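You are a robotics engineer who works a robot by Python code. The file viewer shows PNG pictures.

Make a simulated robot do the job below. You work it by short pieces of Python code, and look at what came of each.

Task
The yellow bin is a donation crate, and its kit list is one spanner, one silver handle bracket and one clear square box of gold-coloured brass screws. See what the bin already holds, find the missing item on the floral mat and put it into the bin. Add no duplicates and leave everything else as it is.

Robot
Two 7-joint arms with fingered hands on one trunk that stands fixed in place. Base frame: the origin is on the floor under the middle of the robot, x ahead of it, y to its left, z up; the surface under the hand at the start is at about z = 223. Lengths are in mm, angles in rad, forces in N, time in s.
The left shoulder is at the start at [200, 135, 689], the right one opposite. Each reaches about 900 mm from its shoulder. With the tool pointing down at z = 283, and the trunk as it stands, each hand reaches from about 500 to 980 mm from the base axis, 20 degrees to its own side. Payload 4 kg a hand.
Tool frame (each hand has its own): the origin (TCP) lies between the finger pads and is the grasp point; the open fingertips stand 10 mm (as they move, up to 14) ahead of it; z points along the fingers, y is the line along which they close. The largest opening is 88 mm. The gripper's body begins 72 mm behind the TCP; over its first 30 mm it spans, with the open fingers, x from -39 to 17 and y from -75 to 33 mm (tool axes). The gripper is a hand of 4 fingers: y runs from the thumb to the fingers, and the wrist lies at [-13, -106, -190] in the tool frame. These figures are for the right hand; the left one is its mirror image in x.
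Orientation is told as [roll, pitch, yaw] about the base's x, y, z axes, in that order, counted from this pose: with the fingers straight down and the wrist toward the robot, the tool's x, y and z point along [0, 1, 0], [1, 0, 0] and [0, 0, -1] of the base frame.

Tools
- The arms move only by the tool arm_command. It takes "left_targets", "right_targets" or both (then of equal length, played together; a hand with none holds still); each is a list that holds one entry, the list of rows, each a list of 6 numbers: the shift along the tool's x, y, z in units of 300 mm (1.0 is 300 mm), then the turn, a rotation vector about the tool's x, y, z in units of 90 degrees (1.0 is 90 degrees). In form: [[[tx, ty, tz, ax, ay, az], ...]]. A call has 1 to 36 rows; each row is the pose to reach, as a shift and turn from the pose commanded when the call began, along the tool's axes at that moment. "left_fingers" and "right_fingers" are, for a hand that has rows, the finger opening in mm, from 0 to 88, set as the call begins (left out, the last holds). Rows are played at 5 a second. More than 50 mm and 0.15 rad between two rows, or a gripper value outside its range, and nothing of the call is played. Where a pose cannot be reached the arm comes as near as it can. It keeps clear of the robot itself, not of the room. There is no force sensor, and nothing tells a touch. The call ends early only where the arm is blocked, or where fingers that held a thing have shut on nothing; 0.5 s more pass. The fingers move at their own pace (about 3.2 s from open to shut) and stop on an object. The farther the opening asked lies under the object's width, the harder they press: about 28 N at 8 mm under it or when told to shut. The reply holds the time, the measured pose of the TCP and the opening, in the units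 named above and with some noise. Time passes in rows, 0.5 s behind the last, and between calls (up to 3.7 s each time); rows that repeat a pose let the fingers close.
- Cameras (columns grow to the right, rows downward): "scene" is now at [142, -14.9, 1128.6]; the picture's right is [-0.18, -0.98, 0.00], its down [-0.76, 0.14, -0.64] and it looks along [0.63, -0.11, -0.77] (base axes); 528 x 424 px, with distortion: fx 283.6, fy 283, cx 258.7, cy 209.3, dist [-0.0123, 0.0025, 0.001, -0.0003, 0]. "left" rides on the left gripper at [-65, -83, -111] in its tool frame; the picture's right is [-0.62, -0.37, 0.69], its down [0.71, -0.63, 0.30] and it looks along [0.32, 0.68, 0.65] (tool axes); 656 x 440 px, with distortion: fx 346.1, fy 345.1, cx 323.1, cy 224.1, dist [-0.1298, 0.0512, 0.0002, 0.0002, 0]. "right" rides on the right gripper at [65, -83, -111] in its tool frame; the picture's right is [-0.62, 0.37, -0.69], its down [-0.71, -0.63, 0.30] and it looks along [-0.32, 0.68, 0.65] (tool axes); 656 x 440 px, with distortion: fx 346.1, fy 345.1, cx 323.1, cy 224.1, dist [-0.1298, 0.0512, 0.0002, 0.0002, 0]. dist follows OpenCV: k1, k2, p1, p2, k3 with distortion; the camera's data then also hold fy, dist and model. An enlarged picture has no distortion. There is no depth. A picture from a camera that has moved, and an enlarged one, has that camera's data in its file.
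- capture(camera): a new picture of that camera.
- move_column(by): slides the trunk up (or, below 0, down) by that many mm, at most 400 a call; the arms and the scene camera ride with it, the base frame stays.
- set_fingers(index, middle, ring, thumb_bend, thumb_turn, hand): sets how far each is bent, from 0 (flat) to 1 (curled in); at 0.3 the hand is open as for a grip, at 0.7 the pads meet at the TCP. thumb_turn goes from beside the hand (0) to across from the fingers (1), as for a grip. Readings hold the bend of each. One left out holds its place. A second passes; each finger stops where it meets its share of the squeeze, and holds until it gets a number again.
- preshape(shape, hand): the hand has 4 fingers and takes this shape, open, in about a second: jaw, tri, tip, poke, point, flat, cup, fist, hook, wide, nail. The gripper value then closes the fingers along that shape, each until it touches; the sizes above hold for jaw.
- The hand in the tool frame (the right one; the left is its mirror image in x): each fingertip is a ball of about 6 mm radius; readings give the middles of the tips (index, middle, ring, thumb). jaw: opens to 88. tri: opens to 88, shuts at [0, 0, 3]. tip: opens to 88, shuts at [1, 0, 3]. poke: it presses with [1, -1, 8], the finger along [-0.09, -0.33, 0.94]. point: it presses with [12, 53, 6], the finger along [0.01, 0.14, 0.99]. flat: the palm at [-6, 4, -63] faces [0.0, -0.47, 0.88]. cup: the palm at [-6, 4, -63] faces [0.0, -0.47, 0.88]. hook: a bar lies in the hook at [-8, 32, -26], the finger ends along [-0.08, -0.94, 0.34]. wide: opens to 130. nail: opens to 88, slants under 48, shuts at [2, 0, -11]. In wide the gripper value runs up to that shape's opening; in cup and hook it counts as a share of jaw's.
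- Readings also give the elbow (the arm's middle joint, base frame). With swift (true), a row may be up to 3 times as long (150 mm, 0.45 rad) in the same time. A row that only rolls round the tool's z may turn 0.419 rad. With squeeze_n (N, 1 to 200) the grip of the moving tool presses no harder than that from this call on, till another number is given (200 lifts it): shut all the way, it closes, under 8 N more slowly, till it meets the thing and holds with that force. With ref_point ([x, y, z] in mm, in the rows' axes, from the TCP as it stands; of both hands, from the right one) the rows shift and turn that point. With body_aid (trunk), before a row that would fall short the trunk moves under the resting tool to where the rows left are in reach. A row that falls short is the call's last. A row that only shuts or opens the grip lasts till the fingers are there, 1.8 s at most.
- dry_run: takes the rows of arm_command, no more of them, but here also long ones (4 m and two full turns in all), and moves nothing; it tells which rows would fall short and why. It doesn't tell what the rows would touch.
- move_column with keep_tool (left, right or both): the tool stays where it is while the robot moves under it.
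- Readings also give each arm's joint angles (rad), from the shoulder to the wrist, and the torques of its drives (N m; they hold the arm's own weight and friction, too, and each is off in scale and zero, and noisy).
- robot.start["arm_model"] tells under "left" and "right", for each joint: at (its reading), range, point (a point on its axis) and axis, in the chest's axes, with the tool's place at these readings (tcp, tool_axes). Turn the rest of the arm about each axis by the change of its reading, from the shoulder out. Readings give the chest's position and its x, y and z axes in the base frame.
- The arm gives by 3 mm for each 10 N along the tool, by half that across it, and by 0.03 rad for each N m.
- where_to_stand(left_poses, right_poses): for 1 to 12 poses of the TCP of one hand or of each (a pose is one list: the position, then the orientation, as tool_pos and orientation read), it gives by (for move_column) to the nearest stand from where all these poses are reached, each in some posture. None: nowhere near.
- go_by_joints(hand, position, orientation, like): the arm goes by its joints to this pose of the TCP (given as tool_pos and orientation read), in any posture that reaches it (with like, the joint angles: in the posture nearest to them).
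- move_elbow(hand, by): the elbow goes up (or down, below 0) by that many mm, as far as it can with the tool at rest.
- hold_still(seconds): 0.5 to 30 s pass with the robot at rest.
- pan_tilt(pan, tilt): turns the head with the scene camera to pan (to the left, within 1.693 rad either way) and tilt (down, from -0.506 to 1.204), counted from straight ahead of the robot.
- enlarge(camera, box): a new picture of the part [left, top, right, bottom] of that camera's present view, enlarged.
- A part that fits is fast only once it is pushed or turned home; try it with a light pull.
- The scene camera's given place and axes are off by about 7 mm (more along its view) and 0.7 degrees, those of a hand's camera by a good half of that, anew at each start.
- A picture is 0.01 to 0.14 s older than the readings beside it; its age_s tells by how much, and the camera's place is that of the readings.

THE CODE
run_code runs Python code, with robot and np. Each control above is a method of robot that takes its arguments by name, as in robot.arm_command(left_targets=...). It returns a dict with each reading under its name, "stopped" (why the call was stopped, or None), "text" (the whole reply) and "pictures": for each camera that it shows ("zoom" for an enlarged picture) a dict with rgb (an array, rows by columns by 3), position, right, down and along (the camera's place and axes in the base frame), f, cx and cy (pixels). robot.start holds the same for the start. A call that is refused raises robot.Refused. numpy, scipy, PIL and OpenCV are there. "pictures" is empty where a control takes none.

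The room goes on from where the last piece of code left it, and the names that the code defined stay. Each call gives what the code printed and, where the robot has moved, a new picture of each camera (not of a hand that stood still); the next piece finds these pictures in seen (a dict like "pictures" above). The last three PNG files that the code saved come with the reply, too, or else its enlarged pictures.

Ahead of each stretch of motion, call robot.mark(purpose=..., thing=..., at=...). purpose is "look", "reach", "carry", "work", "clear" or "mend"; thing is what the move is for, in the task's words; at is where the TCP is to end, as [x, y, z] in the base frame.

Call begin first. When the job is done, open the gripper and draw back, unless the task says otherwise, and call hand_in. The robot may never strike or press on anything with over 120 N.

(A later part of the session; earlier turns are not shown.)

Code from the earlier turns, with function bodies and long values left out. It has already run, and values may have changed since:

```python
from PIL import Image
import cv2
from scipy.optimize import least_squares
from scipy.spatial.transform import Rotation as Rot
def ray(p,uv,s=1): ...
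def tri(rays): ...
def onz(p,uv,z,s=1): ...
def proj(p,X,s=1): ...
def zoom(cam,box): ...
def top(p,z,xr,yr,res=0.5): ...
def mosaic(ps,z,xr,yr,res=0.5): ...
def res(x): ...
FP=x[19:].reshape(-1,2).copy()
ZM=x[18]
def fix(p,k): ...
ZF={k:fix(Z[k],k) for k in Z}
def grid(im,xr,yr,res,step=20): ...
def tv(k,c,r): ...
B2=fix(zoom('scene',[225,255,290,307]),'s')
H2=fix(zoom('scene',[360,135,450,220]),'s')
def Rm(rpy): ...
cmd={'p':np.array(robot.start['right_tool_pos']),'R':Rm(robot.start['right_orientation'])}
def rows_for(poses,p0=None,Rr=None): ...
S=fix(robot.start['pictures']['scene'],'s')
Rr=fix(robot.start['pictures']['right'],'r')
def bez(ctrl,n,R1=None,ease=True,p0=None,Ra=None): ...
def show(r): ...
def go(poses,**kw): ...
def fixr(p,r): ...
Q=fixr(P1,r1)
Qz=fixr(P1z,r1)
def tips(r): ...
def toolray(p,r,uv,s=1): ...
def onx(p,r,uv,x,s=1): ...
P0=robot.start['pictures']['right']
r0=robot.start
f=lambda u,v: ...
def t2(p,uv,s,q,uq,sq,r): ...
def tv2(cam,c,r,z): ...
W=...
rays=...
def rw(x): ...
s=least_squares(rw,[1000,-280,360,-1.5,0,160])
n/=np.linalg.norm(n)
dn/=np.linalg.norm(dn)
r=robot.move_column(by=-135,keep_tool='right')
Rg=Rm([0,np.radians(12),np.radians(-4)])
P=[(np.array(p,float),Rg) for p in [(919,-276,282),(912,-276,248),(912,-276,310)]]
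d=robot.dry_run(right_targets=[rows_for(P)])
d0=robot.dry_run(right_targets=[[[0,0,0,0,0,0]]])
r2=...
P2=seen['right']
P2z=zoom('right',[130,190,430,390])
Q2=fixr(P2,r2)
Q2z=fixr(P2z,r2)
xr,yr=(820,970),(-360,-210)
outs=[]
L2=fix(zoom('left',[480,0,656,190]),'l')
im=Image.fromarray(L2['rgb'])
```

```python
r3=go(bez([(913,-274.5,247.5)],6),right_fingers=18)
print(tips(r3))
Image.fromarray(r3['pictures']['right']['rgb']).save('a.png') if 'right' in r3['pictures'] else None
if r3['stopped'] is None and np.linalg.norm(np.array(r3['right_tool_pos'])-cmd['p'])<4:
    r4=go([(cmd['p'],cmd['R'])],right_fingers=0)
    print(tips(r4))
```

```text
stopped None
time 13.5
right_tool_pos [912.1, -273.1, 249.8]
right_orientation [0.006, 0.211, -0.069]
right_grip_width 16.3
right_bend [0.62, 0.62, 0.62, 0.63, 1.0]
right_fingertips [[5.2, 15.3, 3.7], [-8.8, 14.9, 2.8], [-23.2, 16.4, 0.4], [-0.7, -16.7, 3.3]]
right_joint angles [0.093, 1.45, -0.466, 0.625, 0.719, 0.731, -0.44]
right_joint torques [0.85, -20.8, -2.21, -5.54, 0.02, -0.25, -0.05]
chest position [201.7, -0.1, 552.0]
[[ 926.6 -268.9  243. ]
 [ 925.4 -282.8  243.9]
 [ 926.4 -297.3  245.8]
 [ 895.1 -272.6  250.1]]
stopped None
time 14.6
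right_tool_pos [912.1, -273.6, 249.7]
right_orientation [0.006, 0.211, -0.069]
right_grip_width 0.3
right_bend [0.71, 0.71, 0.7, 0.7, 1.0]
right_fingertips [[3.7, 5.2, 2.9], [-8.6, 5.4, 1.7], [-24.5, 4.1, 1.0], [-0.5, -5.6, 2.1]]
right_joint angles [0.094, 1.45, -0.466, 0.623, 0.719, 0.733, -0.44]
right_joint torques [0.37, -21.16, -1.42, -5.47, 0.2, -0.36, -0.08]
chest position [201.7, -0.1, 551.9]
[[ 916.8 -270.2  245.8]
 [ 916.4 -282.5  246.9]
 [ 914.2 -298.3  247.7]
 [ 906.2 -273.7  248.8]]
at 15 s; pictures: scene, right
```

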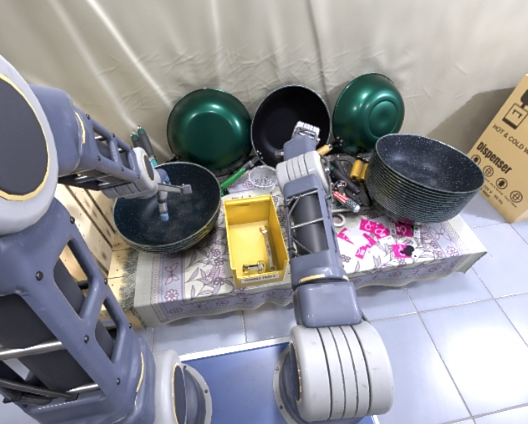

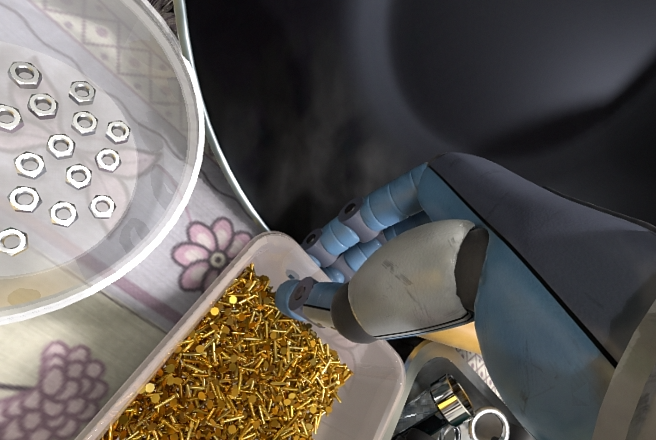

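```python
P4=robot.capture(camera='right')['pictures']['right']
P4z=zoom('right',[220,200,400,340])
P4b=zoom('right',[90,220,420,440])
for n,p in (('a',P4z),('b',P4b)):
    im=Image.fromarray(p['rgb']); im.resize((im.width*2,im.height*2),Image.LANCZOS).save(n+'.png')
xr,yr=(790,950),(-360,-210)
Image.fromarray(np.hstack([grid(mosaic([fixr(p,r)],255,xr,yr,0.22),xr,yr,0.22,10) for p,r in ((r3['pictures']['right'],r3),(P4b,r4))])).save('c.png')
```

```text
Traceback (most recent call last):
  File "code17", line 7, in <module>
    Image.fromarray(np.hstack([grid(mosaic([fixr(p,r)],255,xr,yr,0.22),xr,yr,0.22,10) for p,r in ((r3['pictures']['right'],r3),(P4b,r4))])).save('c.png')
                                                                                                   ~~~~~~~~~~~~~~^^^^^^^^^
KeyError: 'right'
at 15 s; pictures: a.png, b.png
```

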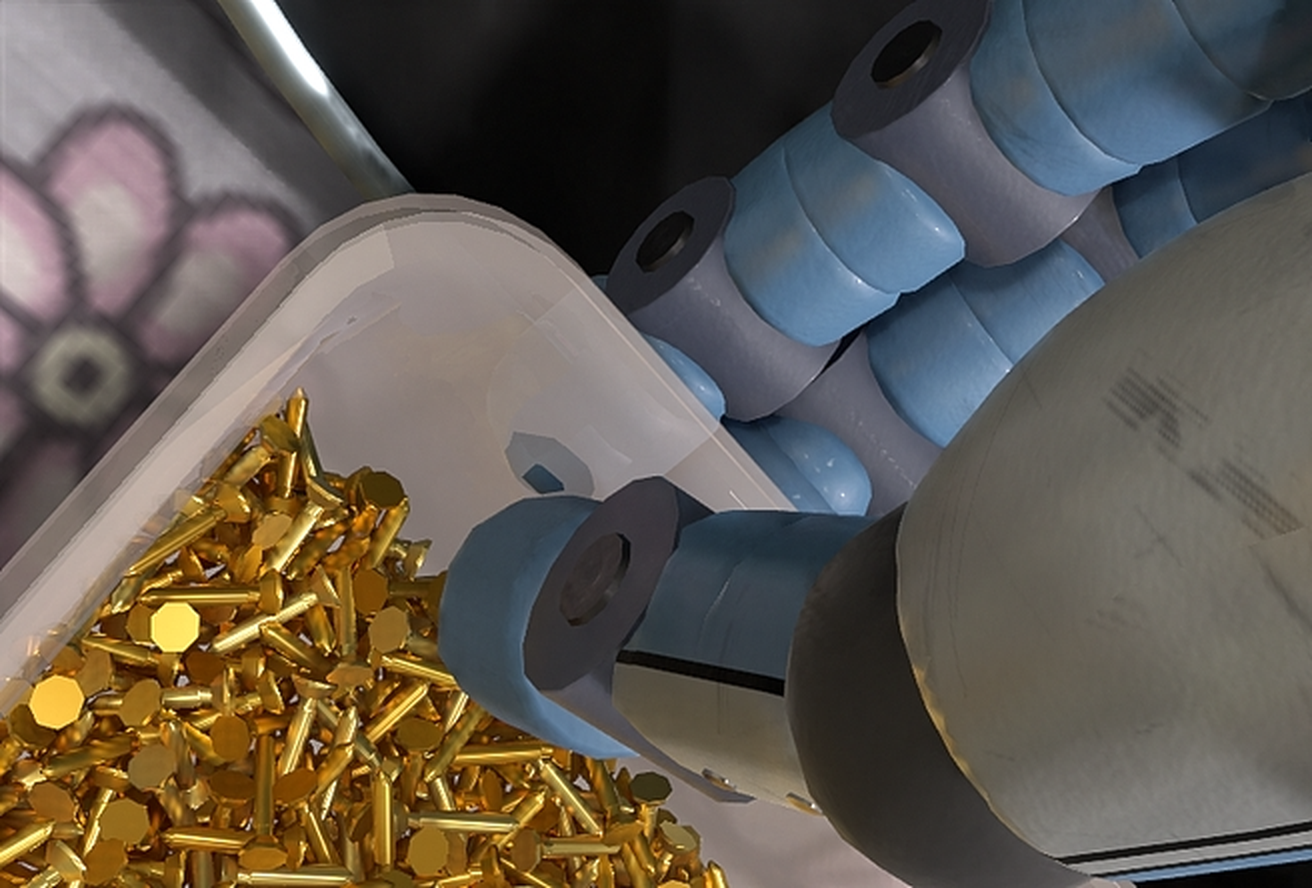

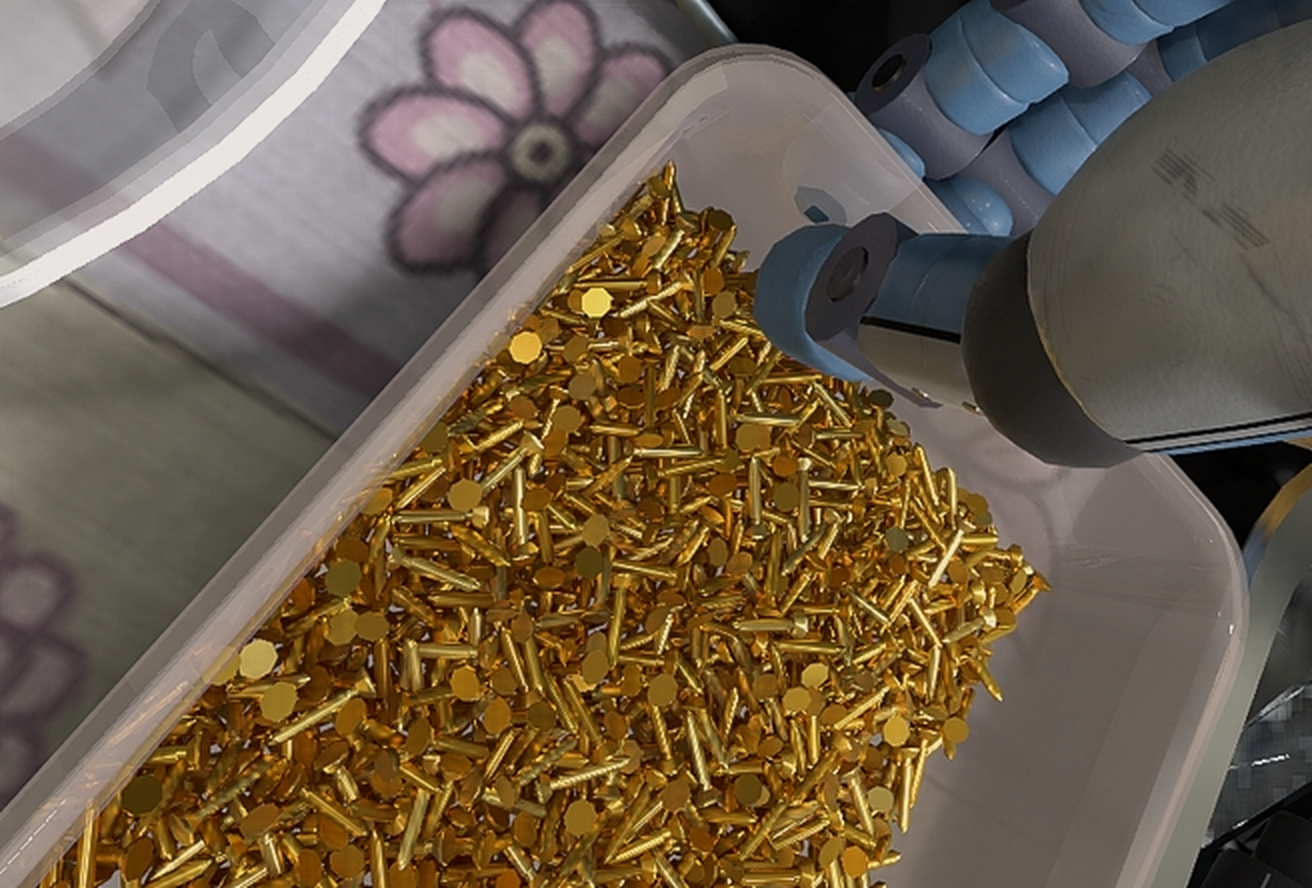

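```python
robot.mark(purpose='carry',thing='clear square box of brass screws',at=[660,-55,253])
Rl=Rm([0,np.radians(15),np.radians(-4)])
P=bez([(913,-273,290)],7,Rl)
d=robot.dry_run(right_targets=[rows_for(P)]);print(d['text'])
if 'every row is in reach' in d['text']:
    r5=go(P)
    P5b=zoom('right',[90,220,420,440])
    im=Image.fromarray(P5b['rgb']); im.resize((im.width*2,im.height*2),Image.LANCZOS).save('a.png')
```

```text
every row is in reach
right fingertips at the last pose, as now bent (base frame): [[916.0, -269.0, 287.0], [915.0, -282.0, 288.0], [913.0, -297.0, 289.0], [905.0, -272.0, 291.0]]
stopped None
time 16.5
right_tool_pos [910.8, -273.3, 291.8]
right_orientation [0.0, 0.267, -0.07]
right_grip_width 0.0
right_bend [0.71, 0.71, 0.72, 0.71, 1.0]
right_fingertips [[5.1, 4.6, 3.3], [-7.6, 3.1, 2.8], [-22.7, 1.2, -1.0], [1.3, -5.3, 2.2]]
right_joint angles [0.098, 1.422, -0.506, 0.536, 0.67, 0.888, -0.36]
right_joint torques [-0.08, -23.3, -1.88, -6.22, 0.16, -0.4, -0.1]
chest position [201.8, -0.1, 551.9]
at 17 s; pictures: scene, right, a.png
```

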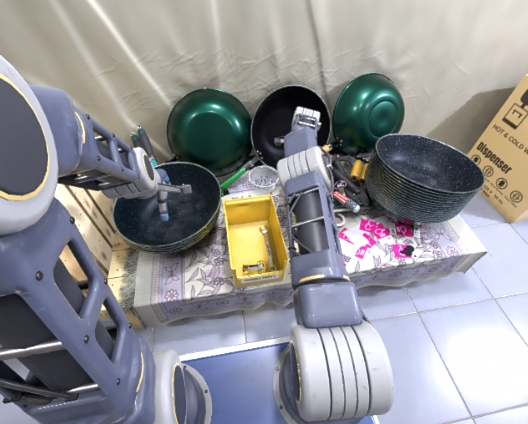

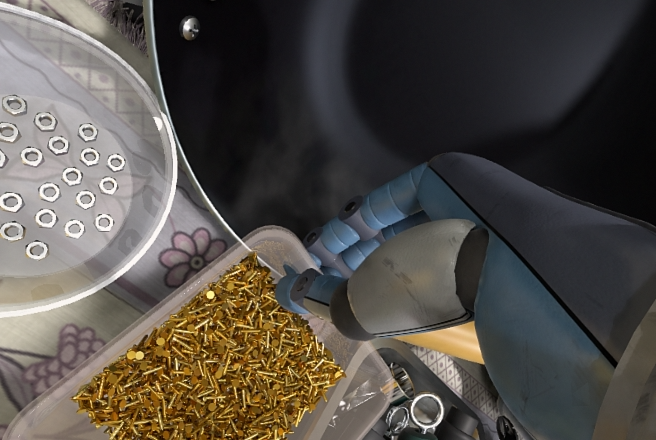

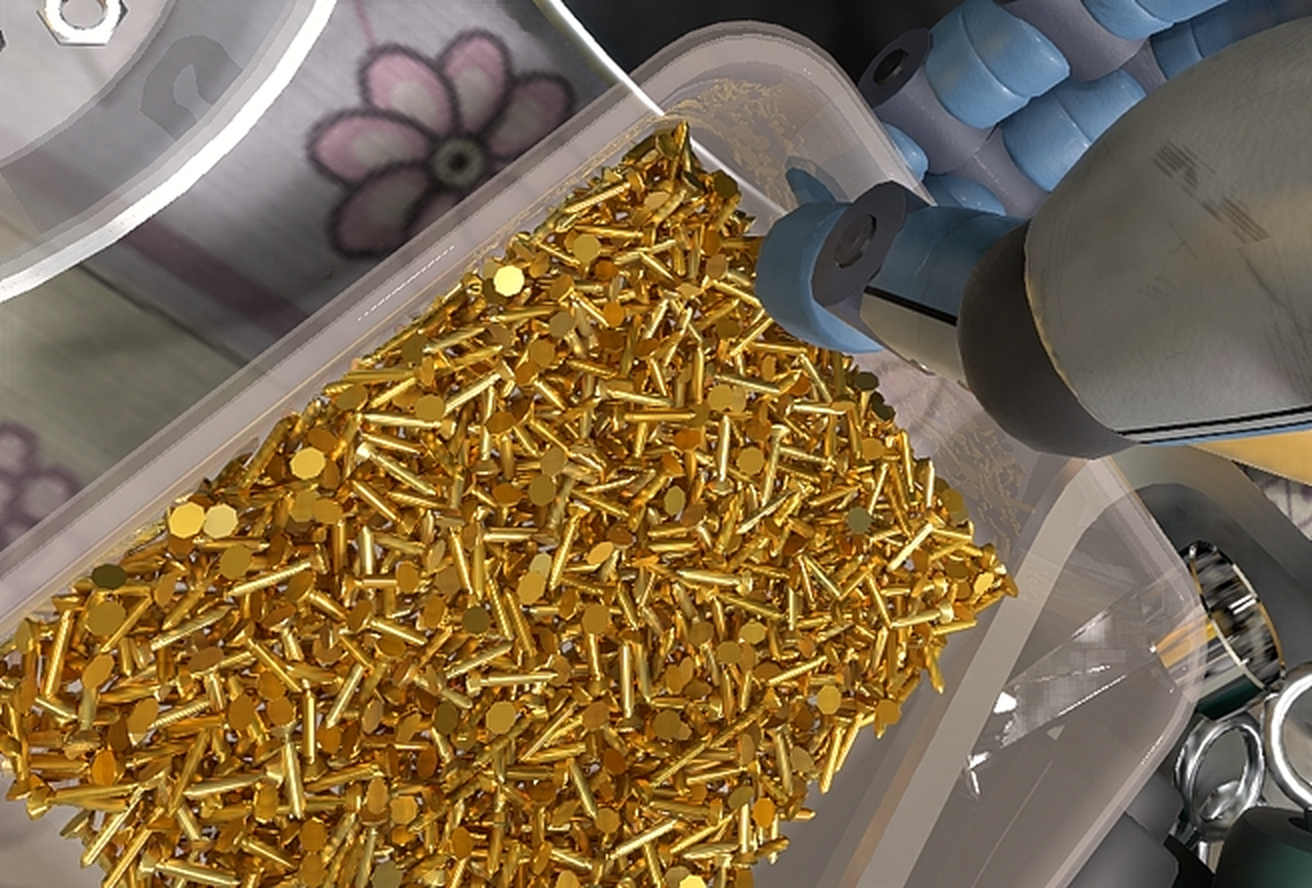

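```python
BC=np.array([860.3,-287.7,223.]);BR=Rot.from_euler('z',-3.8,degrees=True).as_matrix()
def rrect(a,b,r,z,n=10):
    out=[]
    for sx,sy,a0 in ((1,1,0),(-1,1,90),(-1,-1,180),(1,-1,270)):
        for t in np.radians(np.linspace(a0,a0+90,n)):out.append([sx*(a-r)+r*np.cos(t),sy*(b-r)+r*np.sin(t),z])
    out=np.array(out+[out[0]]);L=np.r_[0,np.cumsum(np.linalg.norm(np.diff(out,axis=0),axis=1))];s=np.linspace(0,L[-1],400)
    return np.stack([np.interp(s,L,out[:,j]) for j in range(3)],1)
RIM=rrect(56.7,51.2,14,32);BASE=rrect(46,40.5,8,0)
def boxview(p,c,R,z=9.5,res=0.15):
    xs=np.arange(50,-50,-res);Y,X=np.meshgrid(xs,xs)
    P=np.stack([X.ravel(),Y.ravel(),np.full(X.size,z)],1)@R.T+c
    uv=proj(p,P).reshape(*X.shape,2).astype(np.float32)
    return cv2.remap(p['rgb'],uv[...,0],uv[...,1],cv2.INTER_CUBIC),uv
REF,_=boxview(Qz,BC,BR)
def boxpose(p,c,R,rimpts=None,s=1,its=(60,25,10)):
    g=lambda a:cv2.GaussianBlur(cv2.cvtColor(a,cv2.COLOR_RGB2GRAY).astype(np.float32),(0,0),1.5)
    A=g(REF)
    for sr in its:
        V,uv=boxview(p,c,R);Bv=np.pad(g(V),100);X=[];U=[]
        for r_ in range(100,580,35):
            for c_ in range(130,550,35):
                h=32;t=A[r_-h:r_+h+1,c_-h:c_+h+1];w=Bv[r_+100-h-sr:r_+100+h+sr+1,c_+100-h-sr:c_+100+h+sr+1]
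                m=cv2.matchTemplate(w,t,cv2.TM_CCOEFF_NORMED);_,mx,_,l=cv2.minMaxLoc(m)
                if 0.4<mx<0.999:X.append([50-.15*r_,50-.15*c_,9.5]);U.append(uv[r_+l[1]-sr,c_+l[0]-sr])
        X=np.array(X);U=np.array(U)
        def f(x):
            RR=Rot.from_rotvec(x[3:]).as_matrix()@R
            e=list((proj(p,X@RR.T+c+x[:3])-U).ravel())
            if rimpts is not None:
                q=proj(p,RIM@RR.T+c+x[:3],s)
                for u in rimpts:
                    i=np.argmin(np.linalg.norm(q[:-1]-u,axis=1));tt=q[i+1]-q[i];tt/=np.linalg.norm(tt);dd=u-q[i];e.append(3*(tt[0]*dd[1]-tt[1]*dd[0])/s)
            return np.array(e)
        so=least_squares(f,np.zeros(6),loss='cauchy',f_scale=max(1.5,sr/10),x_scale=[1,1,1,.02,.02,.02])
        c=c+so.x[:3];R=Rot.from_rotvec(so.x[3:]).as_matrix()@R
    print('n',len(X),'med',np.median(np.abs(so.fun)).round(2),'c',c,'rpy',Rot.from_matrix(R).as_euler('xyz',degrees=True),'lowest',(BASE@R.T+c)[:,2].min().round(1))
    return c,R
def draw(p,c,R,name,s=2):
    im=cv2.resize(p['rgb'],None,fx=s,fy=s,interpolation=cv2.INTER_CUBIC)
    for M,col in ((RIM,(0,255,0)),(BASE,(255,0,0))):
        cv2.polylines(im,[np.clip(proj(p,M@R.T+c,s),-5000,5000).astype(np.int32)],True,col,1)
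    Image.fromarray(im).save(name)
b4=boxpose(fixr(P4b,r4),BC,BR)
Rt=BR@Rot.from_euler('y',-24,degrees=True).as_matrix();ct=np.array([910,-273,290])-Rt@np.array([50,17,25])
b5=boxpose(fixr(P5b,r5),ct,Rt,np.array([(0,550),(300,322),(600,100),(745,21),(860,90),(1160,520),(1207,630),(1100,820)]),2)
draw(fixr(P4b,r4),*b4,'a.png');draw(fixr(seen['right'],r5),*b5,'b.png')
```

```text
n 87 med 0.49 c [ 861.4 -286.8  222.2] rpy [-0.5 -0.3 -6.7] lowest 221.6
n 58 med 0.66 c [ 865.2 -279.4  257.1] rpy [ -0.5 -10.7 -12.1] lowest 248.2
at 17 s; pictures: a.png, b.png
```

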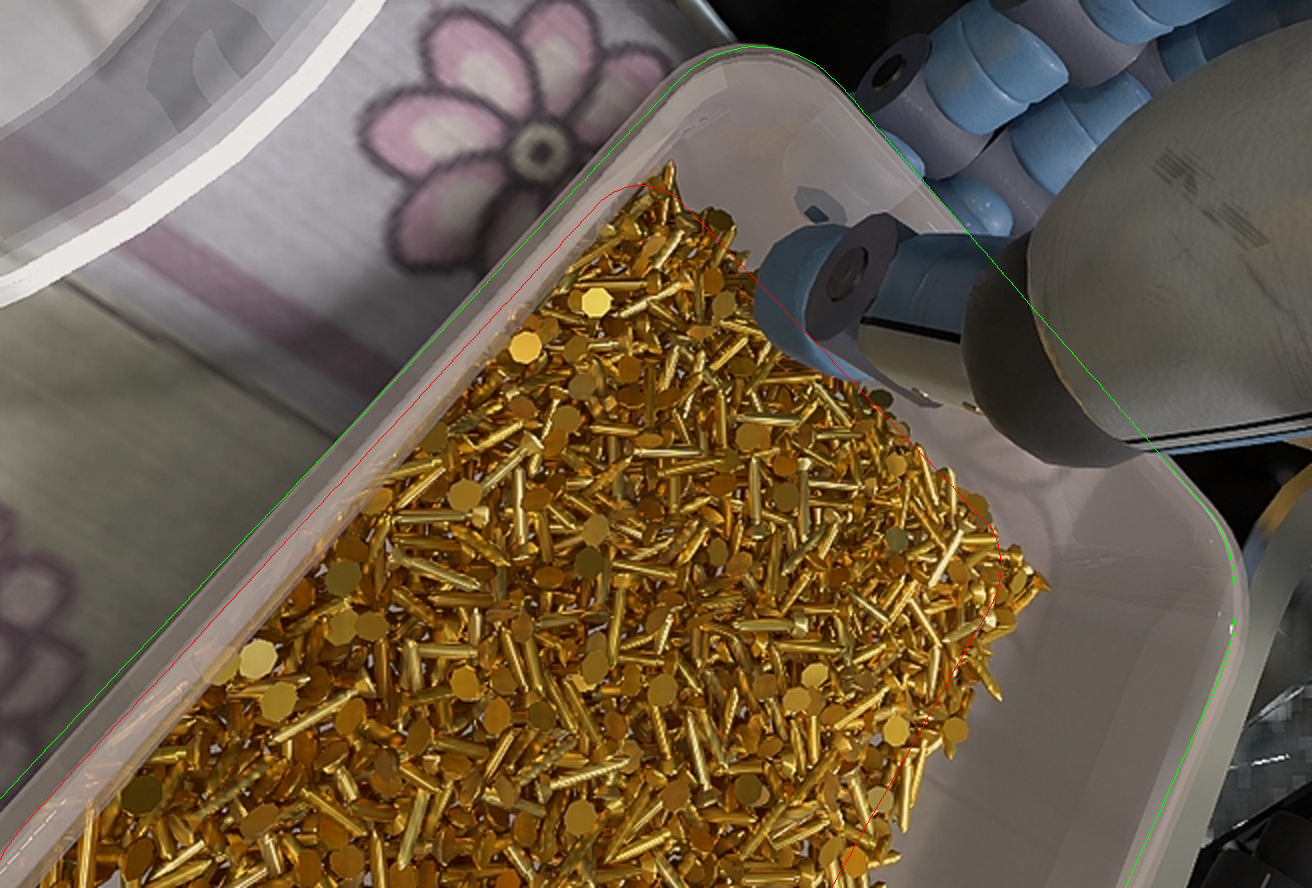

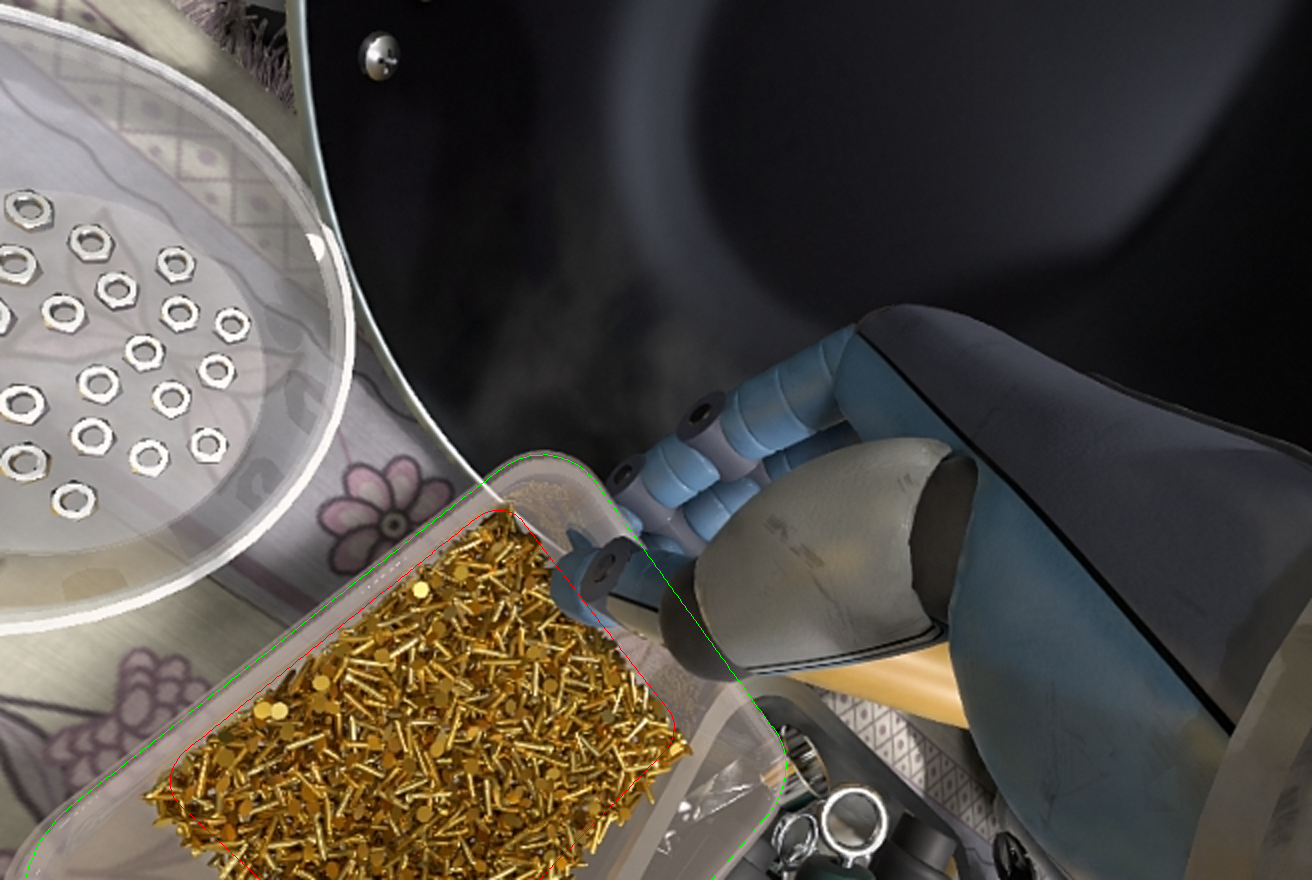

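```python
Rc=Rm([0,np.radians(22),np.radians(8)])
P=bez([(900,-273,410),(800,-250,470),(680,-70,470),(648,-52,408)],24,Rc)
Rh=Rm(r5['right_orientation']);rel=(Rh.T@(b5[0]-np.array(r5['right_tool_pos'])),Rh.T@b5[1])
for p,R in P[::2]+P[-1:]:
    A=np.vstack([RIM,BASE])@(R@rel[1]).T+p+R@rel[0]
    q=np.clip(A,[485,-153,223],[718,-4,345]);print(p,'low',A[:,2].min().round(),'to bin',np.linalg.norm(A-q,axis=1).min().round())
d=robot.dry_run(right_targets=[rows_for(P)]);print(d['text'])
if 'every row is in reach' in d['text']:
    r6=go(P)
    P6b=zoom('right',[50,200,410,440])
    Rh=Rm(r6['right_orientation'])
    b6=boxpose(fixr(P6b,r6),np.array(r6['right_tool_pos'])+Rh@rel[0],Rh@rel[1])
    draw(fixr(robot.capture(camera='right')['pictures']['right'],r6),*b6,'b.png')
```

```text
[ 912.2 -273.   296.2] low 252.0 to bin 122.0
[ 908.1 -272.4  317.5] low 274.0 to bin 118.0
[ 897.4 -269.4  347.6] low 305.0 to bin 108.0
[ 877.2 -260.6  380.9] low 339.0 to bin 91.0
[ 847.3 -242.9  410.6] low 370.0 to bin 76.0
[ 811.9 -216.4  432.1] low 393.0 to bin 58.0
[ 775.4 -184.1  444.8] low 407.0 to bin 62.0
[ 740.6 -149.5  449.5] low 412.0 to bin 67.0
[ 709.5 -115.9  447.4] low 412.0 to bin 67.0
[683.2 -86.7 439.6] low 405.0 to bin 60.0
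[663.2 -65.1 427.1] low 393.0 to bin 48.0
[651.  -54.  413.1] low 380.0 to bin 35.0
[648. -52. 408.] low 375.0 to bin 30.0
every row is in reach
right fingertips at the last pose, as now bent (base frame): [[649.0, -46.0, 405.0], [650.0, -59.0, 406.0], [651.0, -75.0, 410.0], [641.0, -52.0, 409.0]]
stopped None
time 23.0
right_tool_pos [648.1, -52.9, 409.9]
right_orientation [-0.004, 0.384, 0.133]
right_grip_width 0.0
right_bend [0.71, 0.71, 0.72, 0.71, 1.0]
right_fingertips [[5.1, 4.6, 3.3], [-8.5, 4.4, 3.0], [-23.3, 2.3, -1.0], [-0.6, -4.4, 2.8]]
right_joint angles [-0.572, 0.539, -0.524, 1.993, 0.592, 0.468, -0.494]
right_joint torques [0.83, -12.98, -1.76, -4.46, 0.1, -0.24, -0.11]
chest position [201.6, 0.1, 552.2]
n 42 med 0.61 c [600.8 -71.  380.2] rpy [ 1.  -4.   1.8] lowest 376.4
at 23 s; pictures: scene, right, b.png
```

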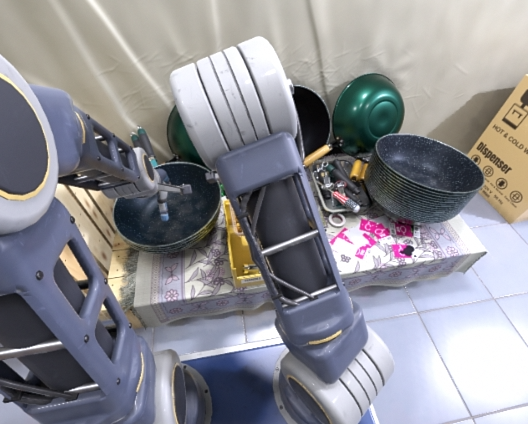

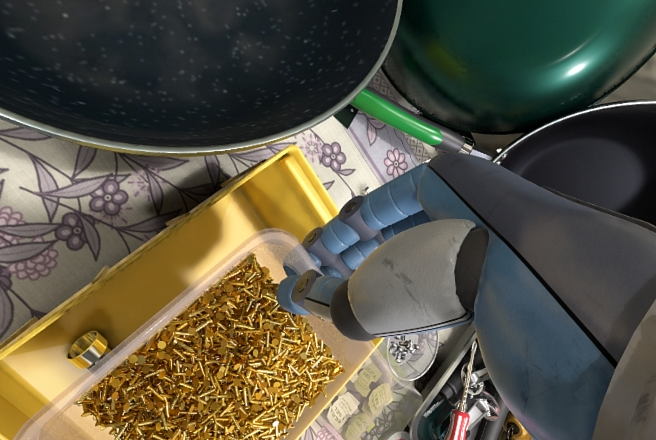

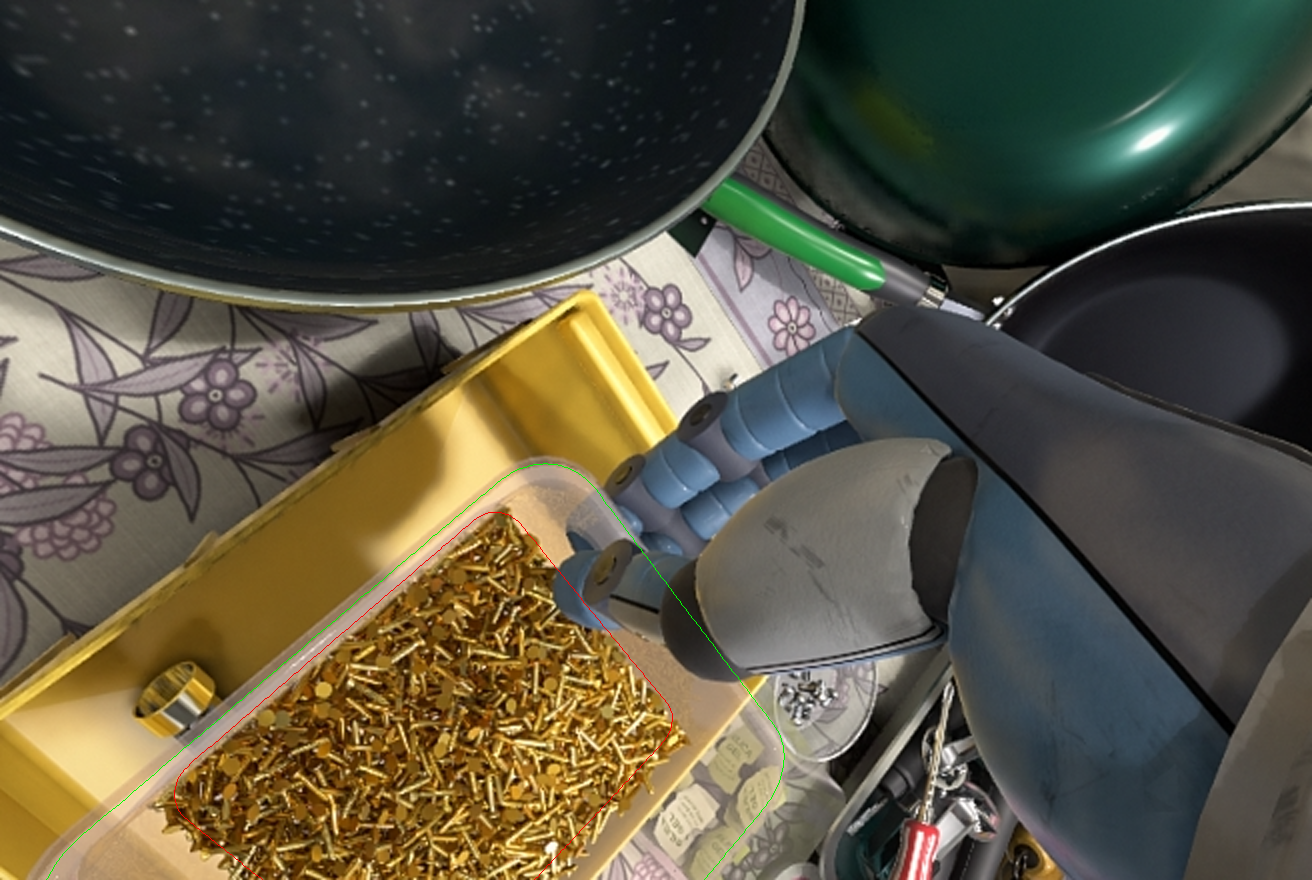

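```python
G1=fixr(zoom('right',[220,125,350,215]),r6)
G2=fixr(zoom('right',[0,300,200,440]),r6)
Q6=fixr(seen['right'],r6)
im=Image.fromarray(G1['rgb']); im.resize((im.width*2,im.height*2),Image.LANCZOS).save('a.png')
xr,yr=(460,760),(-170,50)
a=grid(mosaic([Q6,G1,G2],240,xr,yr,0.35),xr,yr,0.35)
b=grid(mosaic([Q6,G1,G2],345,xr,yr,0.35),xr,yr,0.35)
Image.fromarray(np.hstack([a,b])).save('b.png')
xr,yr=(490,590),(-140,-10)
Image.fromarray(np.hstack([grid(mosaic([p],240,xr,yr,0.2),xr,yr,0.2,10) for p in (B2,G2)])).save('c.png')
print('knuckle',t2(P0,f(697,85),1,H2,(296,272),2,r0),'dorsal',t2(P0,f(745,70),1,H2,(325,232),2,r0))
print('E',onz(Q6,(215,395),ZM,2),FP[4],'F',onz(Q6,(152,461),ZM,2),FP[5],'A',onz(Q6,(791,326),ZM,2),FP[0],'B',onz(Q6,(665,312),ZM,2),FP[1])
```

```text
knuckle (array([ 22.3,  17.4, -72.3]), [1.5, 1.5]) dorsal (array([ 17. ,  23.3, -76.6]), [3.8, 3.8])
E [615.5  42.7 222.8] [616.8  41.1] F [581.8  34.7 222.8] [583.4  33.5] A [894.8 -98.4 222.8] [ 895.8 -100.2] B [820.3 -43.9 222.8] [820.6 -45.2]
at 23 s; pictures: a.png, b.png, c.png
```

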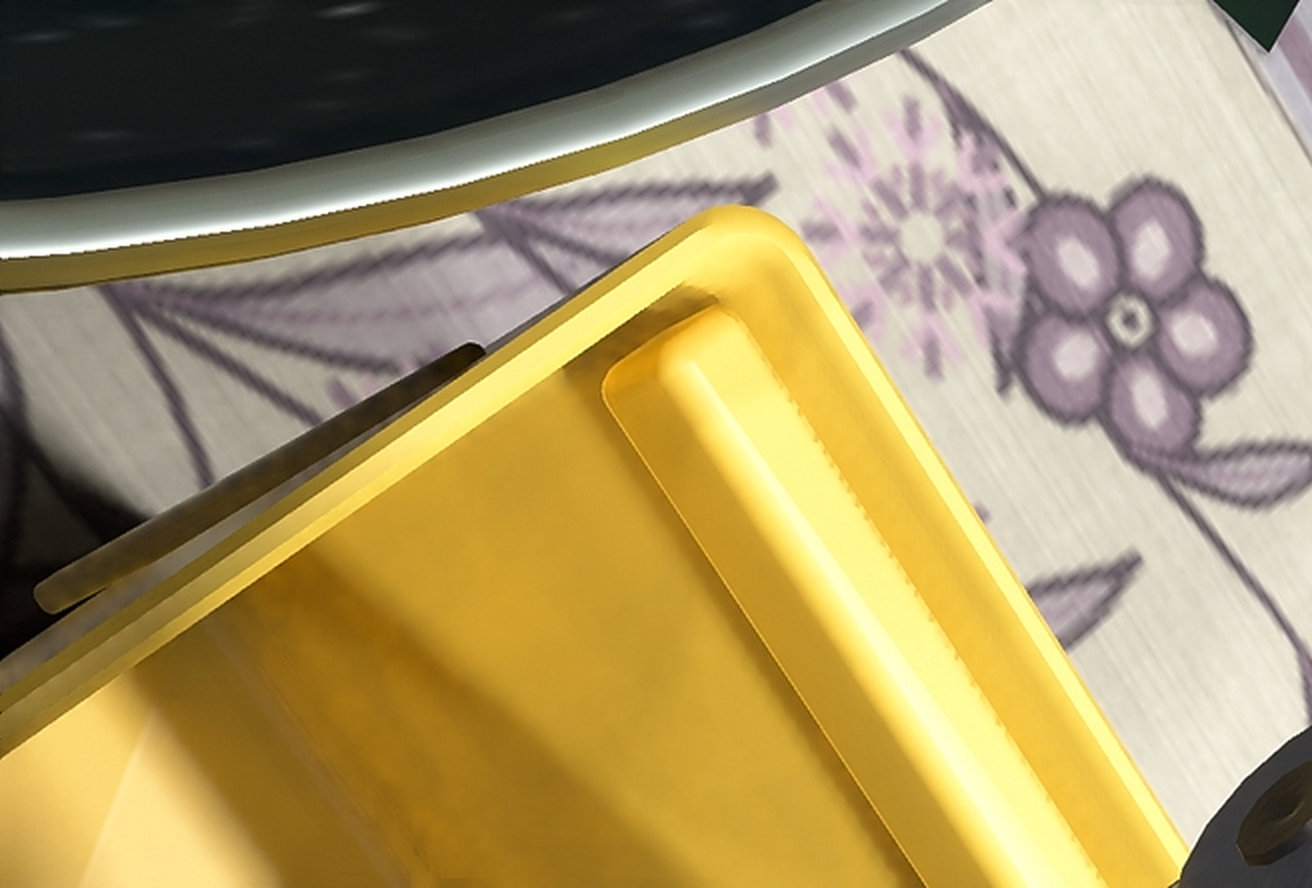

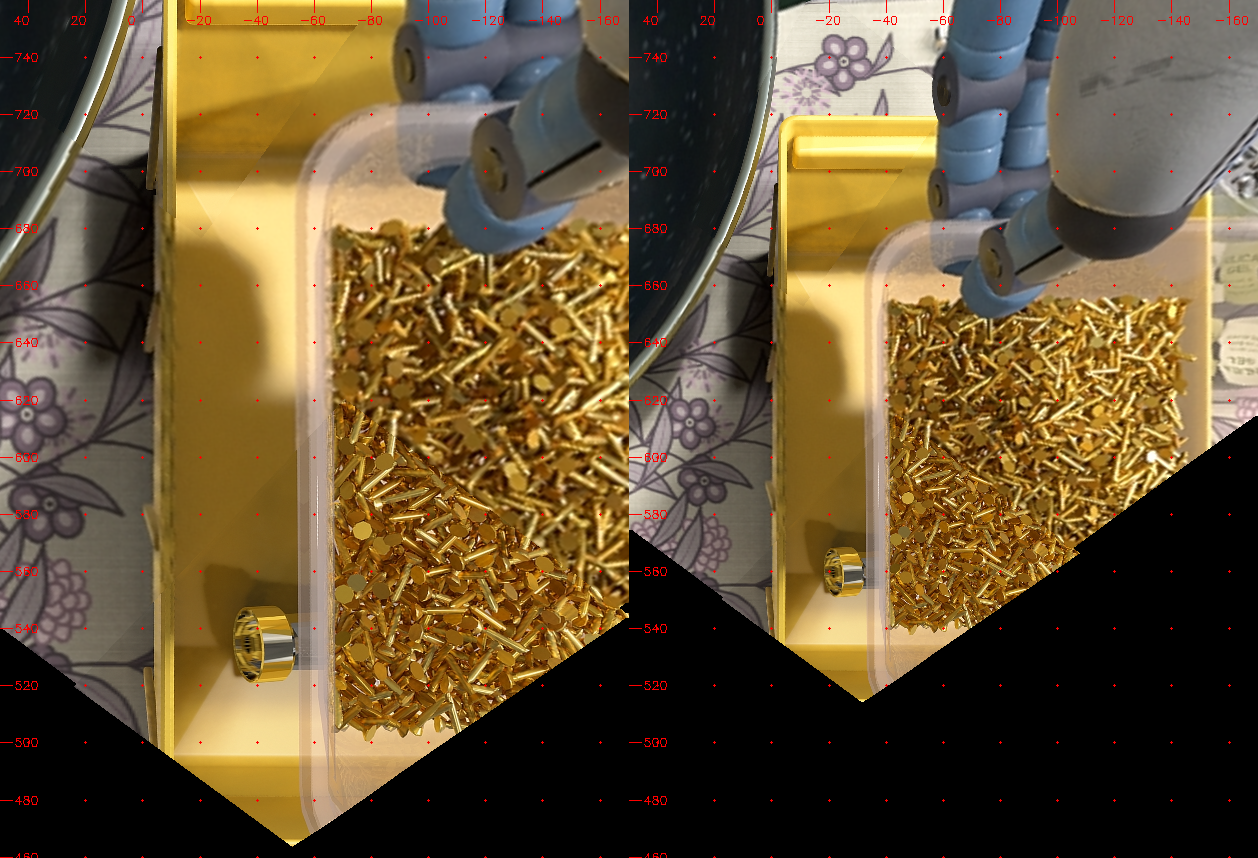

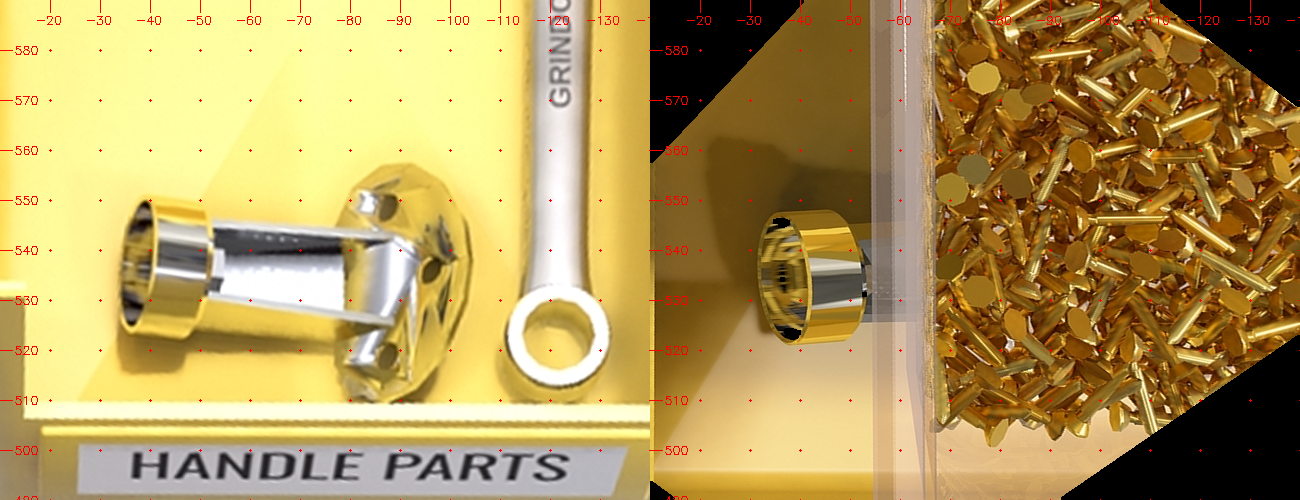

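```python
robot.mark(purpose='carry',thing='clear square box of brass screws',at=[659,-49,252])
n=17;u=np.arange(1,n+1)/n
s=0.85*(1-(1-u)**3*(1+3*u))+0.15*u
zs=408+(251.5-408)*s
kz=[251.5,280,340,408]
P=[(np.array([np.interp(z,kz,[659,658,654,648]),np.interp(z,kz,[-49,-49,-50,-52]),z]),Rm([0,np.radians(np.interp(z,kz,[11,13,18,22])),np.radians(np.interp(z,kz,[5.5,6,6.5,8]))])) for z in zs]
print(zs)
d=robot.dry_run(right_targets=[rows_for(P)]);print(d['text'])
if 'every row is in reach' in d['text']:
    r7=go(P)
    P7b=zoom('right',[90,220,420,440])
    b7=boxpose(fixr(P7b,r7),np.array([610,-66,226.]),np.eye(3))
    draw(fixr(robot.capture(camera='right')['pictures']['right'],r7),*b7,'b.png')
    L7=zoom('left',[480,0,656,190]);Image.fromarray(L7['rgb']).save('c.png')
```

```text
[404.1 395.8 384.5 370.9 356.1 340.9 325.8 311.5 298.4 286.8 277.  269.
 262.7 258.2 255.1 253.  251.5]
every row is in reach
right fingertips at the last pose, as now bent (base frame): [[661.0, -43.0, 249.0], [662.0, -56.0, 249.0], [662.0, -72.0, 253.0], [652.0, -49.0, 252.0]]
stopped None
time 26.6
right_tool_pos [658.8, -47.6, 253.8]
right_orientation [0.001, 0.196, 0.095]
right_grip_width 0.0
right_bend [0.71, 0.71, 0.71, 0.72, 1.0]
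right_fingertips [[5.1, 4.6, 3.3], [-8.6, 4.5, 3.1], [-23.3, 2.3, -1.0], [-1.6, -4.4, 2.4]]
right_joint angles [0.073, 0.869, 0.29, 2.084, 0.693, -0.325, -0.742]
right_joint torques [0.48, -16.24, 1.57, -2.33, 0.02, -0.25, -0.14]
chest position [201.6, -0.0, 552.1]
n 40 med 0.46 c [610.8 -66.9 226.2] rpy [ 1.  -2.5  0.2] lowest 223.6
at 27 s; pictures: scene, right, b.png, c.png
```

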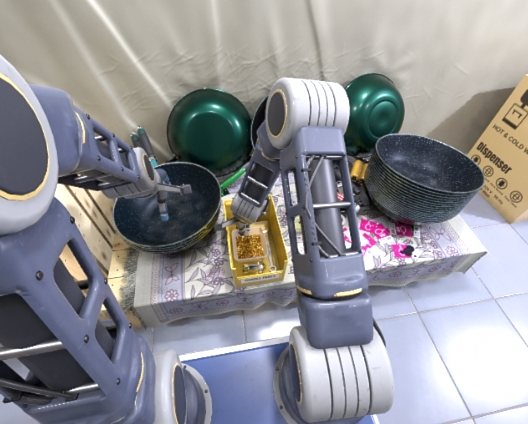

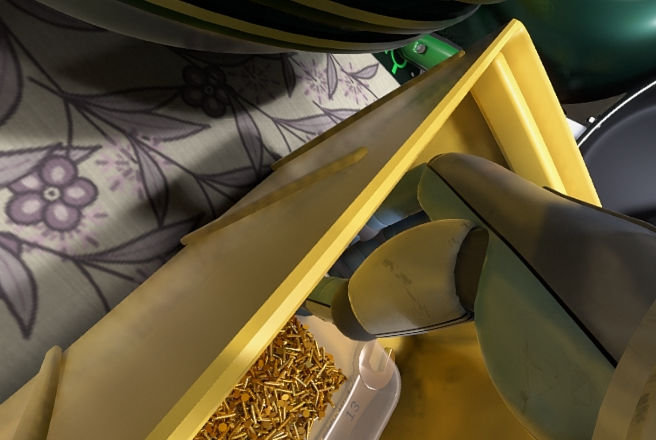

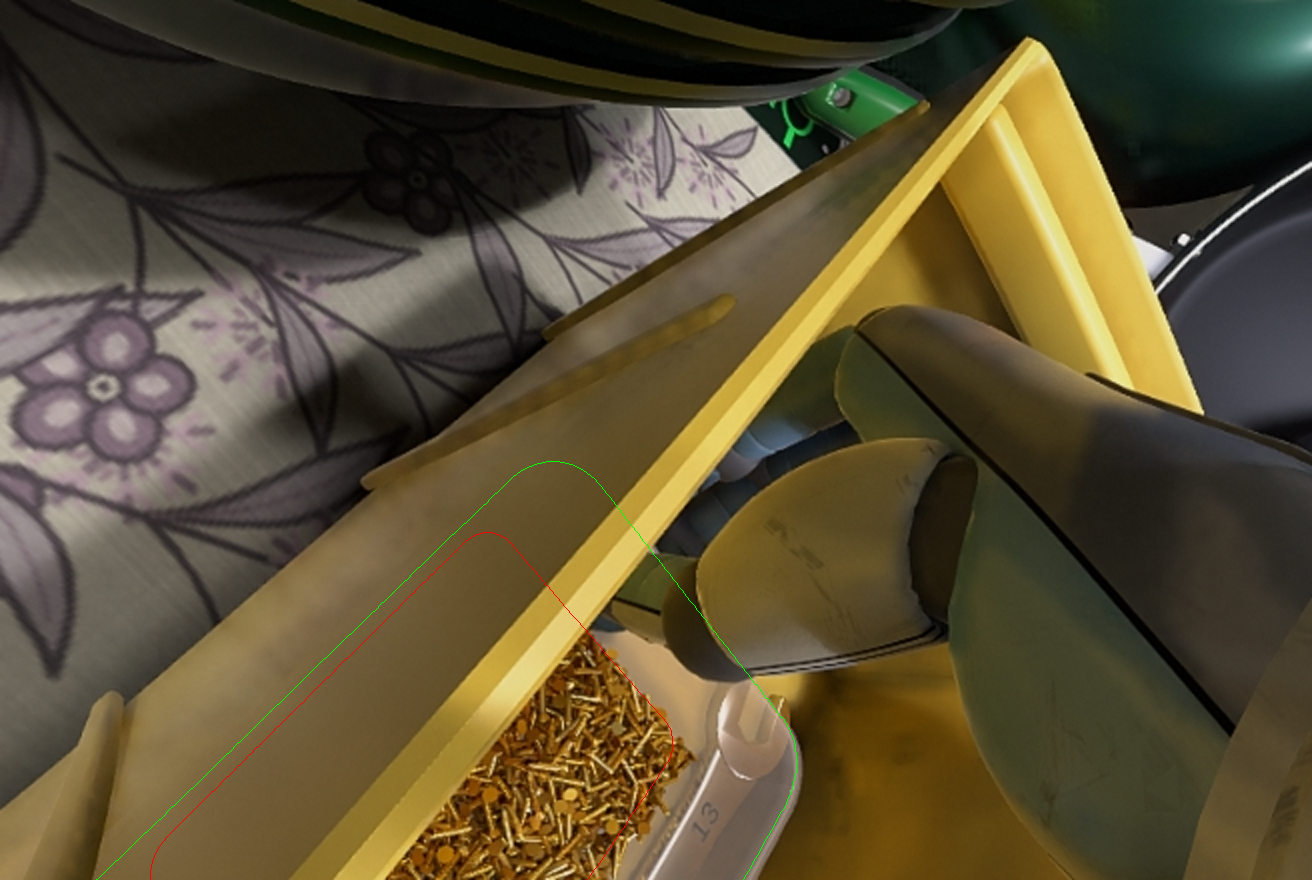

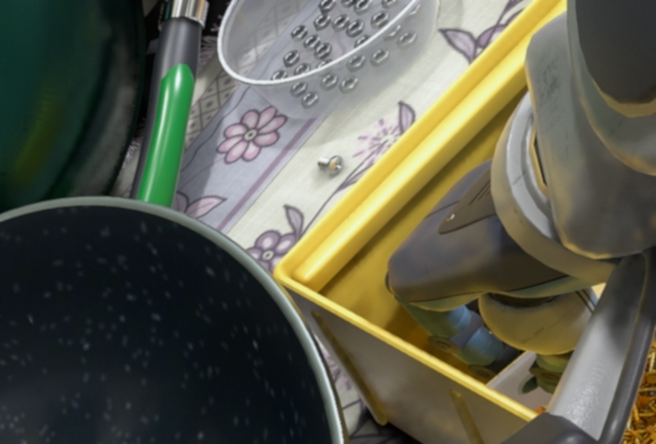

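```python
robot.mark(purpose='carry',thing='clear square box of brass screws',at=[659,-49,248])
r8=go(bez([(659,-49,248)],2))
b8=boxpose(fixr(zoom('right',[90,220,420,440]),r8),np.array([610,-66,225.]),np.eye(3))
if r8['stopped'] is None:
    robot.mark(purpose='clear',thing='clear square box of brass screws',at=[640,-200,470])
    r9=go([(cmd['p'],cmd['R'])],right_fingers=22)
    b9=boxpose(fixr(zoom('right',[90,220,420,440]),r9),*b8);print(tips(r9))
    if r9['right_grip_width']>16:
        P=bez([(661,-49,300),(661,-49,385)],8,ease=False)
        P=[(np.array([659.6,-49,254.]),cmd['R'])]+P
        P+=bez([(661,-49,450),(650,-120,470),(640,-200,470)],8,Rm([0,0,0]),ease=False,p0=P[-1][0])
        d=robot.dry_run(right_targets=[rows_for(P)]);print(d['text'])
        if 'every row is in reach' in d['text']:r10=go(P)
E1=zoom('scene',[205,185,315,295]);E2=zoom('scene',[235,150,355,250])
for n,p in (('a',E1),('b',E2)):
    im=Image.fromarray(p['rgb']); im.resize((im.width*2,im.height*2),Image.LANCZOS).save(n+'.png')
```

```text
stopped None
time 27.4
right_tool_pos [659.3, -49.0, 253.2]
right_orientation [0.0, 0.194, 0.095]
right_grip_width 0.0
right_bend [0.71, 0.71, 0.71, 0.71, 1.0]
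right_fingertips [[5.1, 4.6, 3.3], [-8.6, 4.5, 3.1], [-23.3, 2.3, -1.0], [-1.6, -4.4, 2.4]]
right_joint angles [0.075, 0.873, 0.291, 2.084, 0.689, -0.33, -0.74]
right_joint torques [0.46, -11.82, 1.51, -1.26, -0.08, -0.01, -0.05]
chest position [201.5, -0.0, 552.3]
n 34 med 0.52 c [609.7 -64.6 229.5] rpy [ 1.4  0.1 -0.7] lowest 228.4
stopped None
time 29.1
right_tool_pos [658.0, -49.1, 249.1]
right_orientation [0.003, 0.193, 0.092]
right_grip_width 21.7
right_bend [0.6, 0.6, 0.61, 0.61, 1.0]
right_fingertips [[4.9, 16.5, 3.5], [-9.8, 16.9, 3.1], [-23.0, 17.1, -0.9], [0.0, -18.0, 3.4]]
right_joint angles [0.08, 0.881, 0.297, 2.084, 0.682, -0.337, -0.737]
right_joint torques [0.31, -15.23, 1.62, -2.2, -0.07, -0.28, -0.09]
chest position [201.6, -0.0, 552.0]
n 31 med 0.48 c [610.  -66.7 224.9] rpy [ 1.6 -3.7  0.3] lowest 221.0
[[673.  -42.8 242.5]
 [674.8 -57.4 242.8]
 [677.  -70.4 246.6]
 [639.8 -50.8 249.2]]
every row is in reach
right fingertips at the last pose, as now bent (base frame): [[655.0, -195.0, 468.0], [655.0, -210.0, 468.0], [655.0, -223.0, 471.0], [620.0, -200.0, 468.0]]
stopped None
time 33.1
right_tool_pos [639.8, -200.3, 471.7]
right_orientation [0.003, 0.0, 0.005]
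right_grip_width 22.2
right_bend [0.6, 0.6, 0.6, 0.61, 1.0]
right_fingertips [[4.9, 16.5, 3.5], [-9.8, 16.9, 3.1], [-23.0, 17.1, -0.9], [0.0, -18.0, 3.4]]
right_joint angles [0.45, 0.244, 0.246, 2.26, 1.414, 0.086, -1.621]
right_joint torques [0.14, -9.28, 0.26, -4.63, -0.03, 0.07, -0.03]
chest position [201.5, -0.0, 552.3]
at 33 s; pictures: scene, right, a.png, b.png
```

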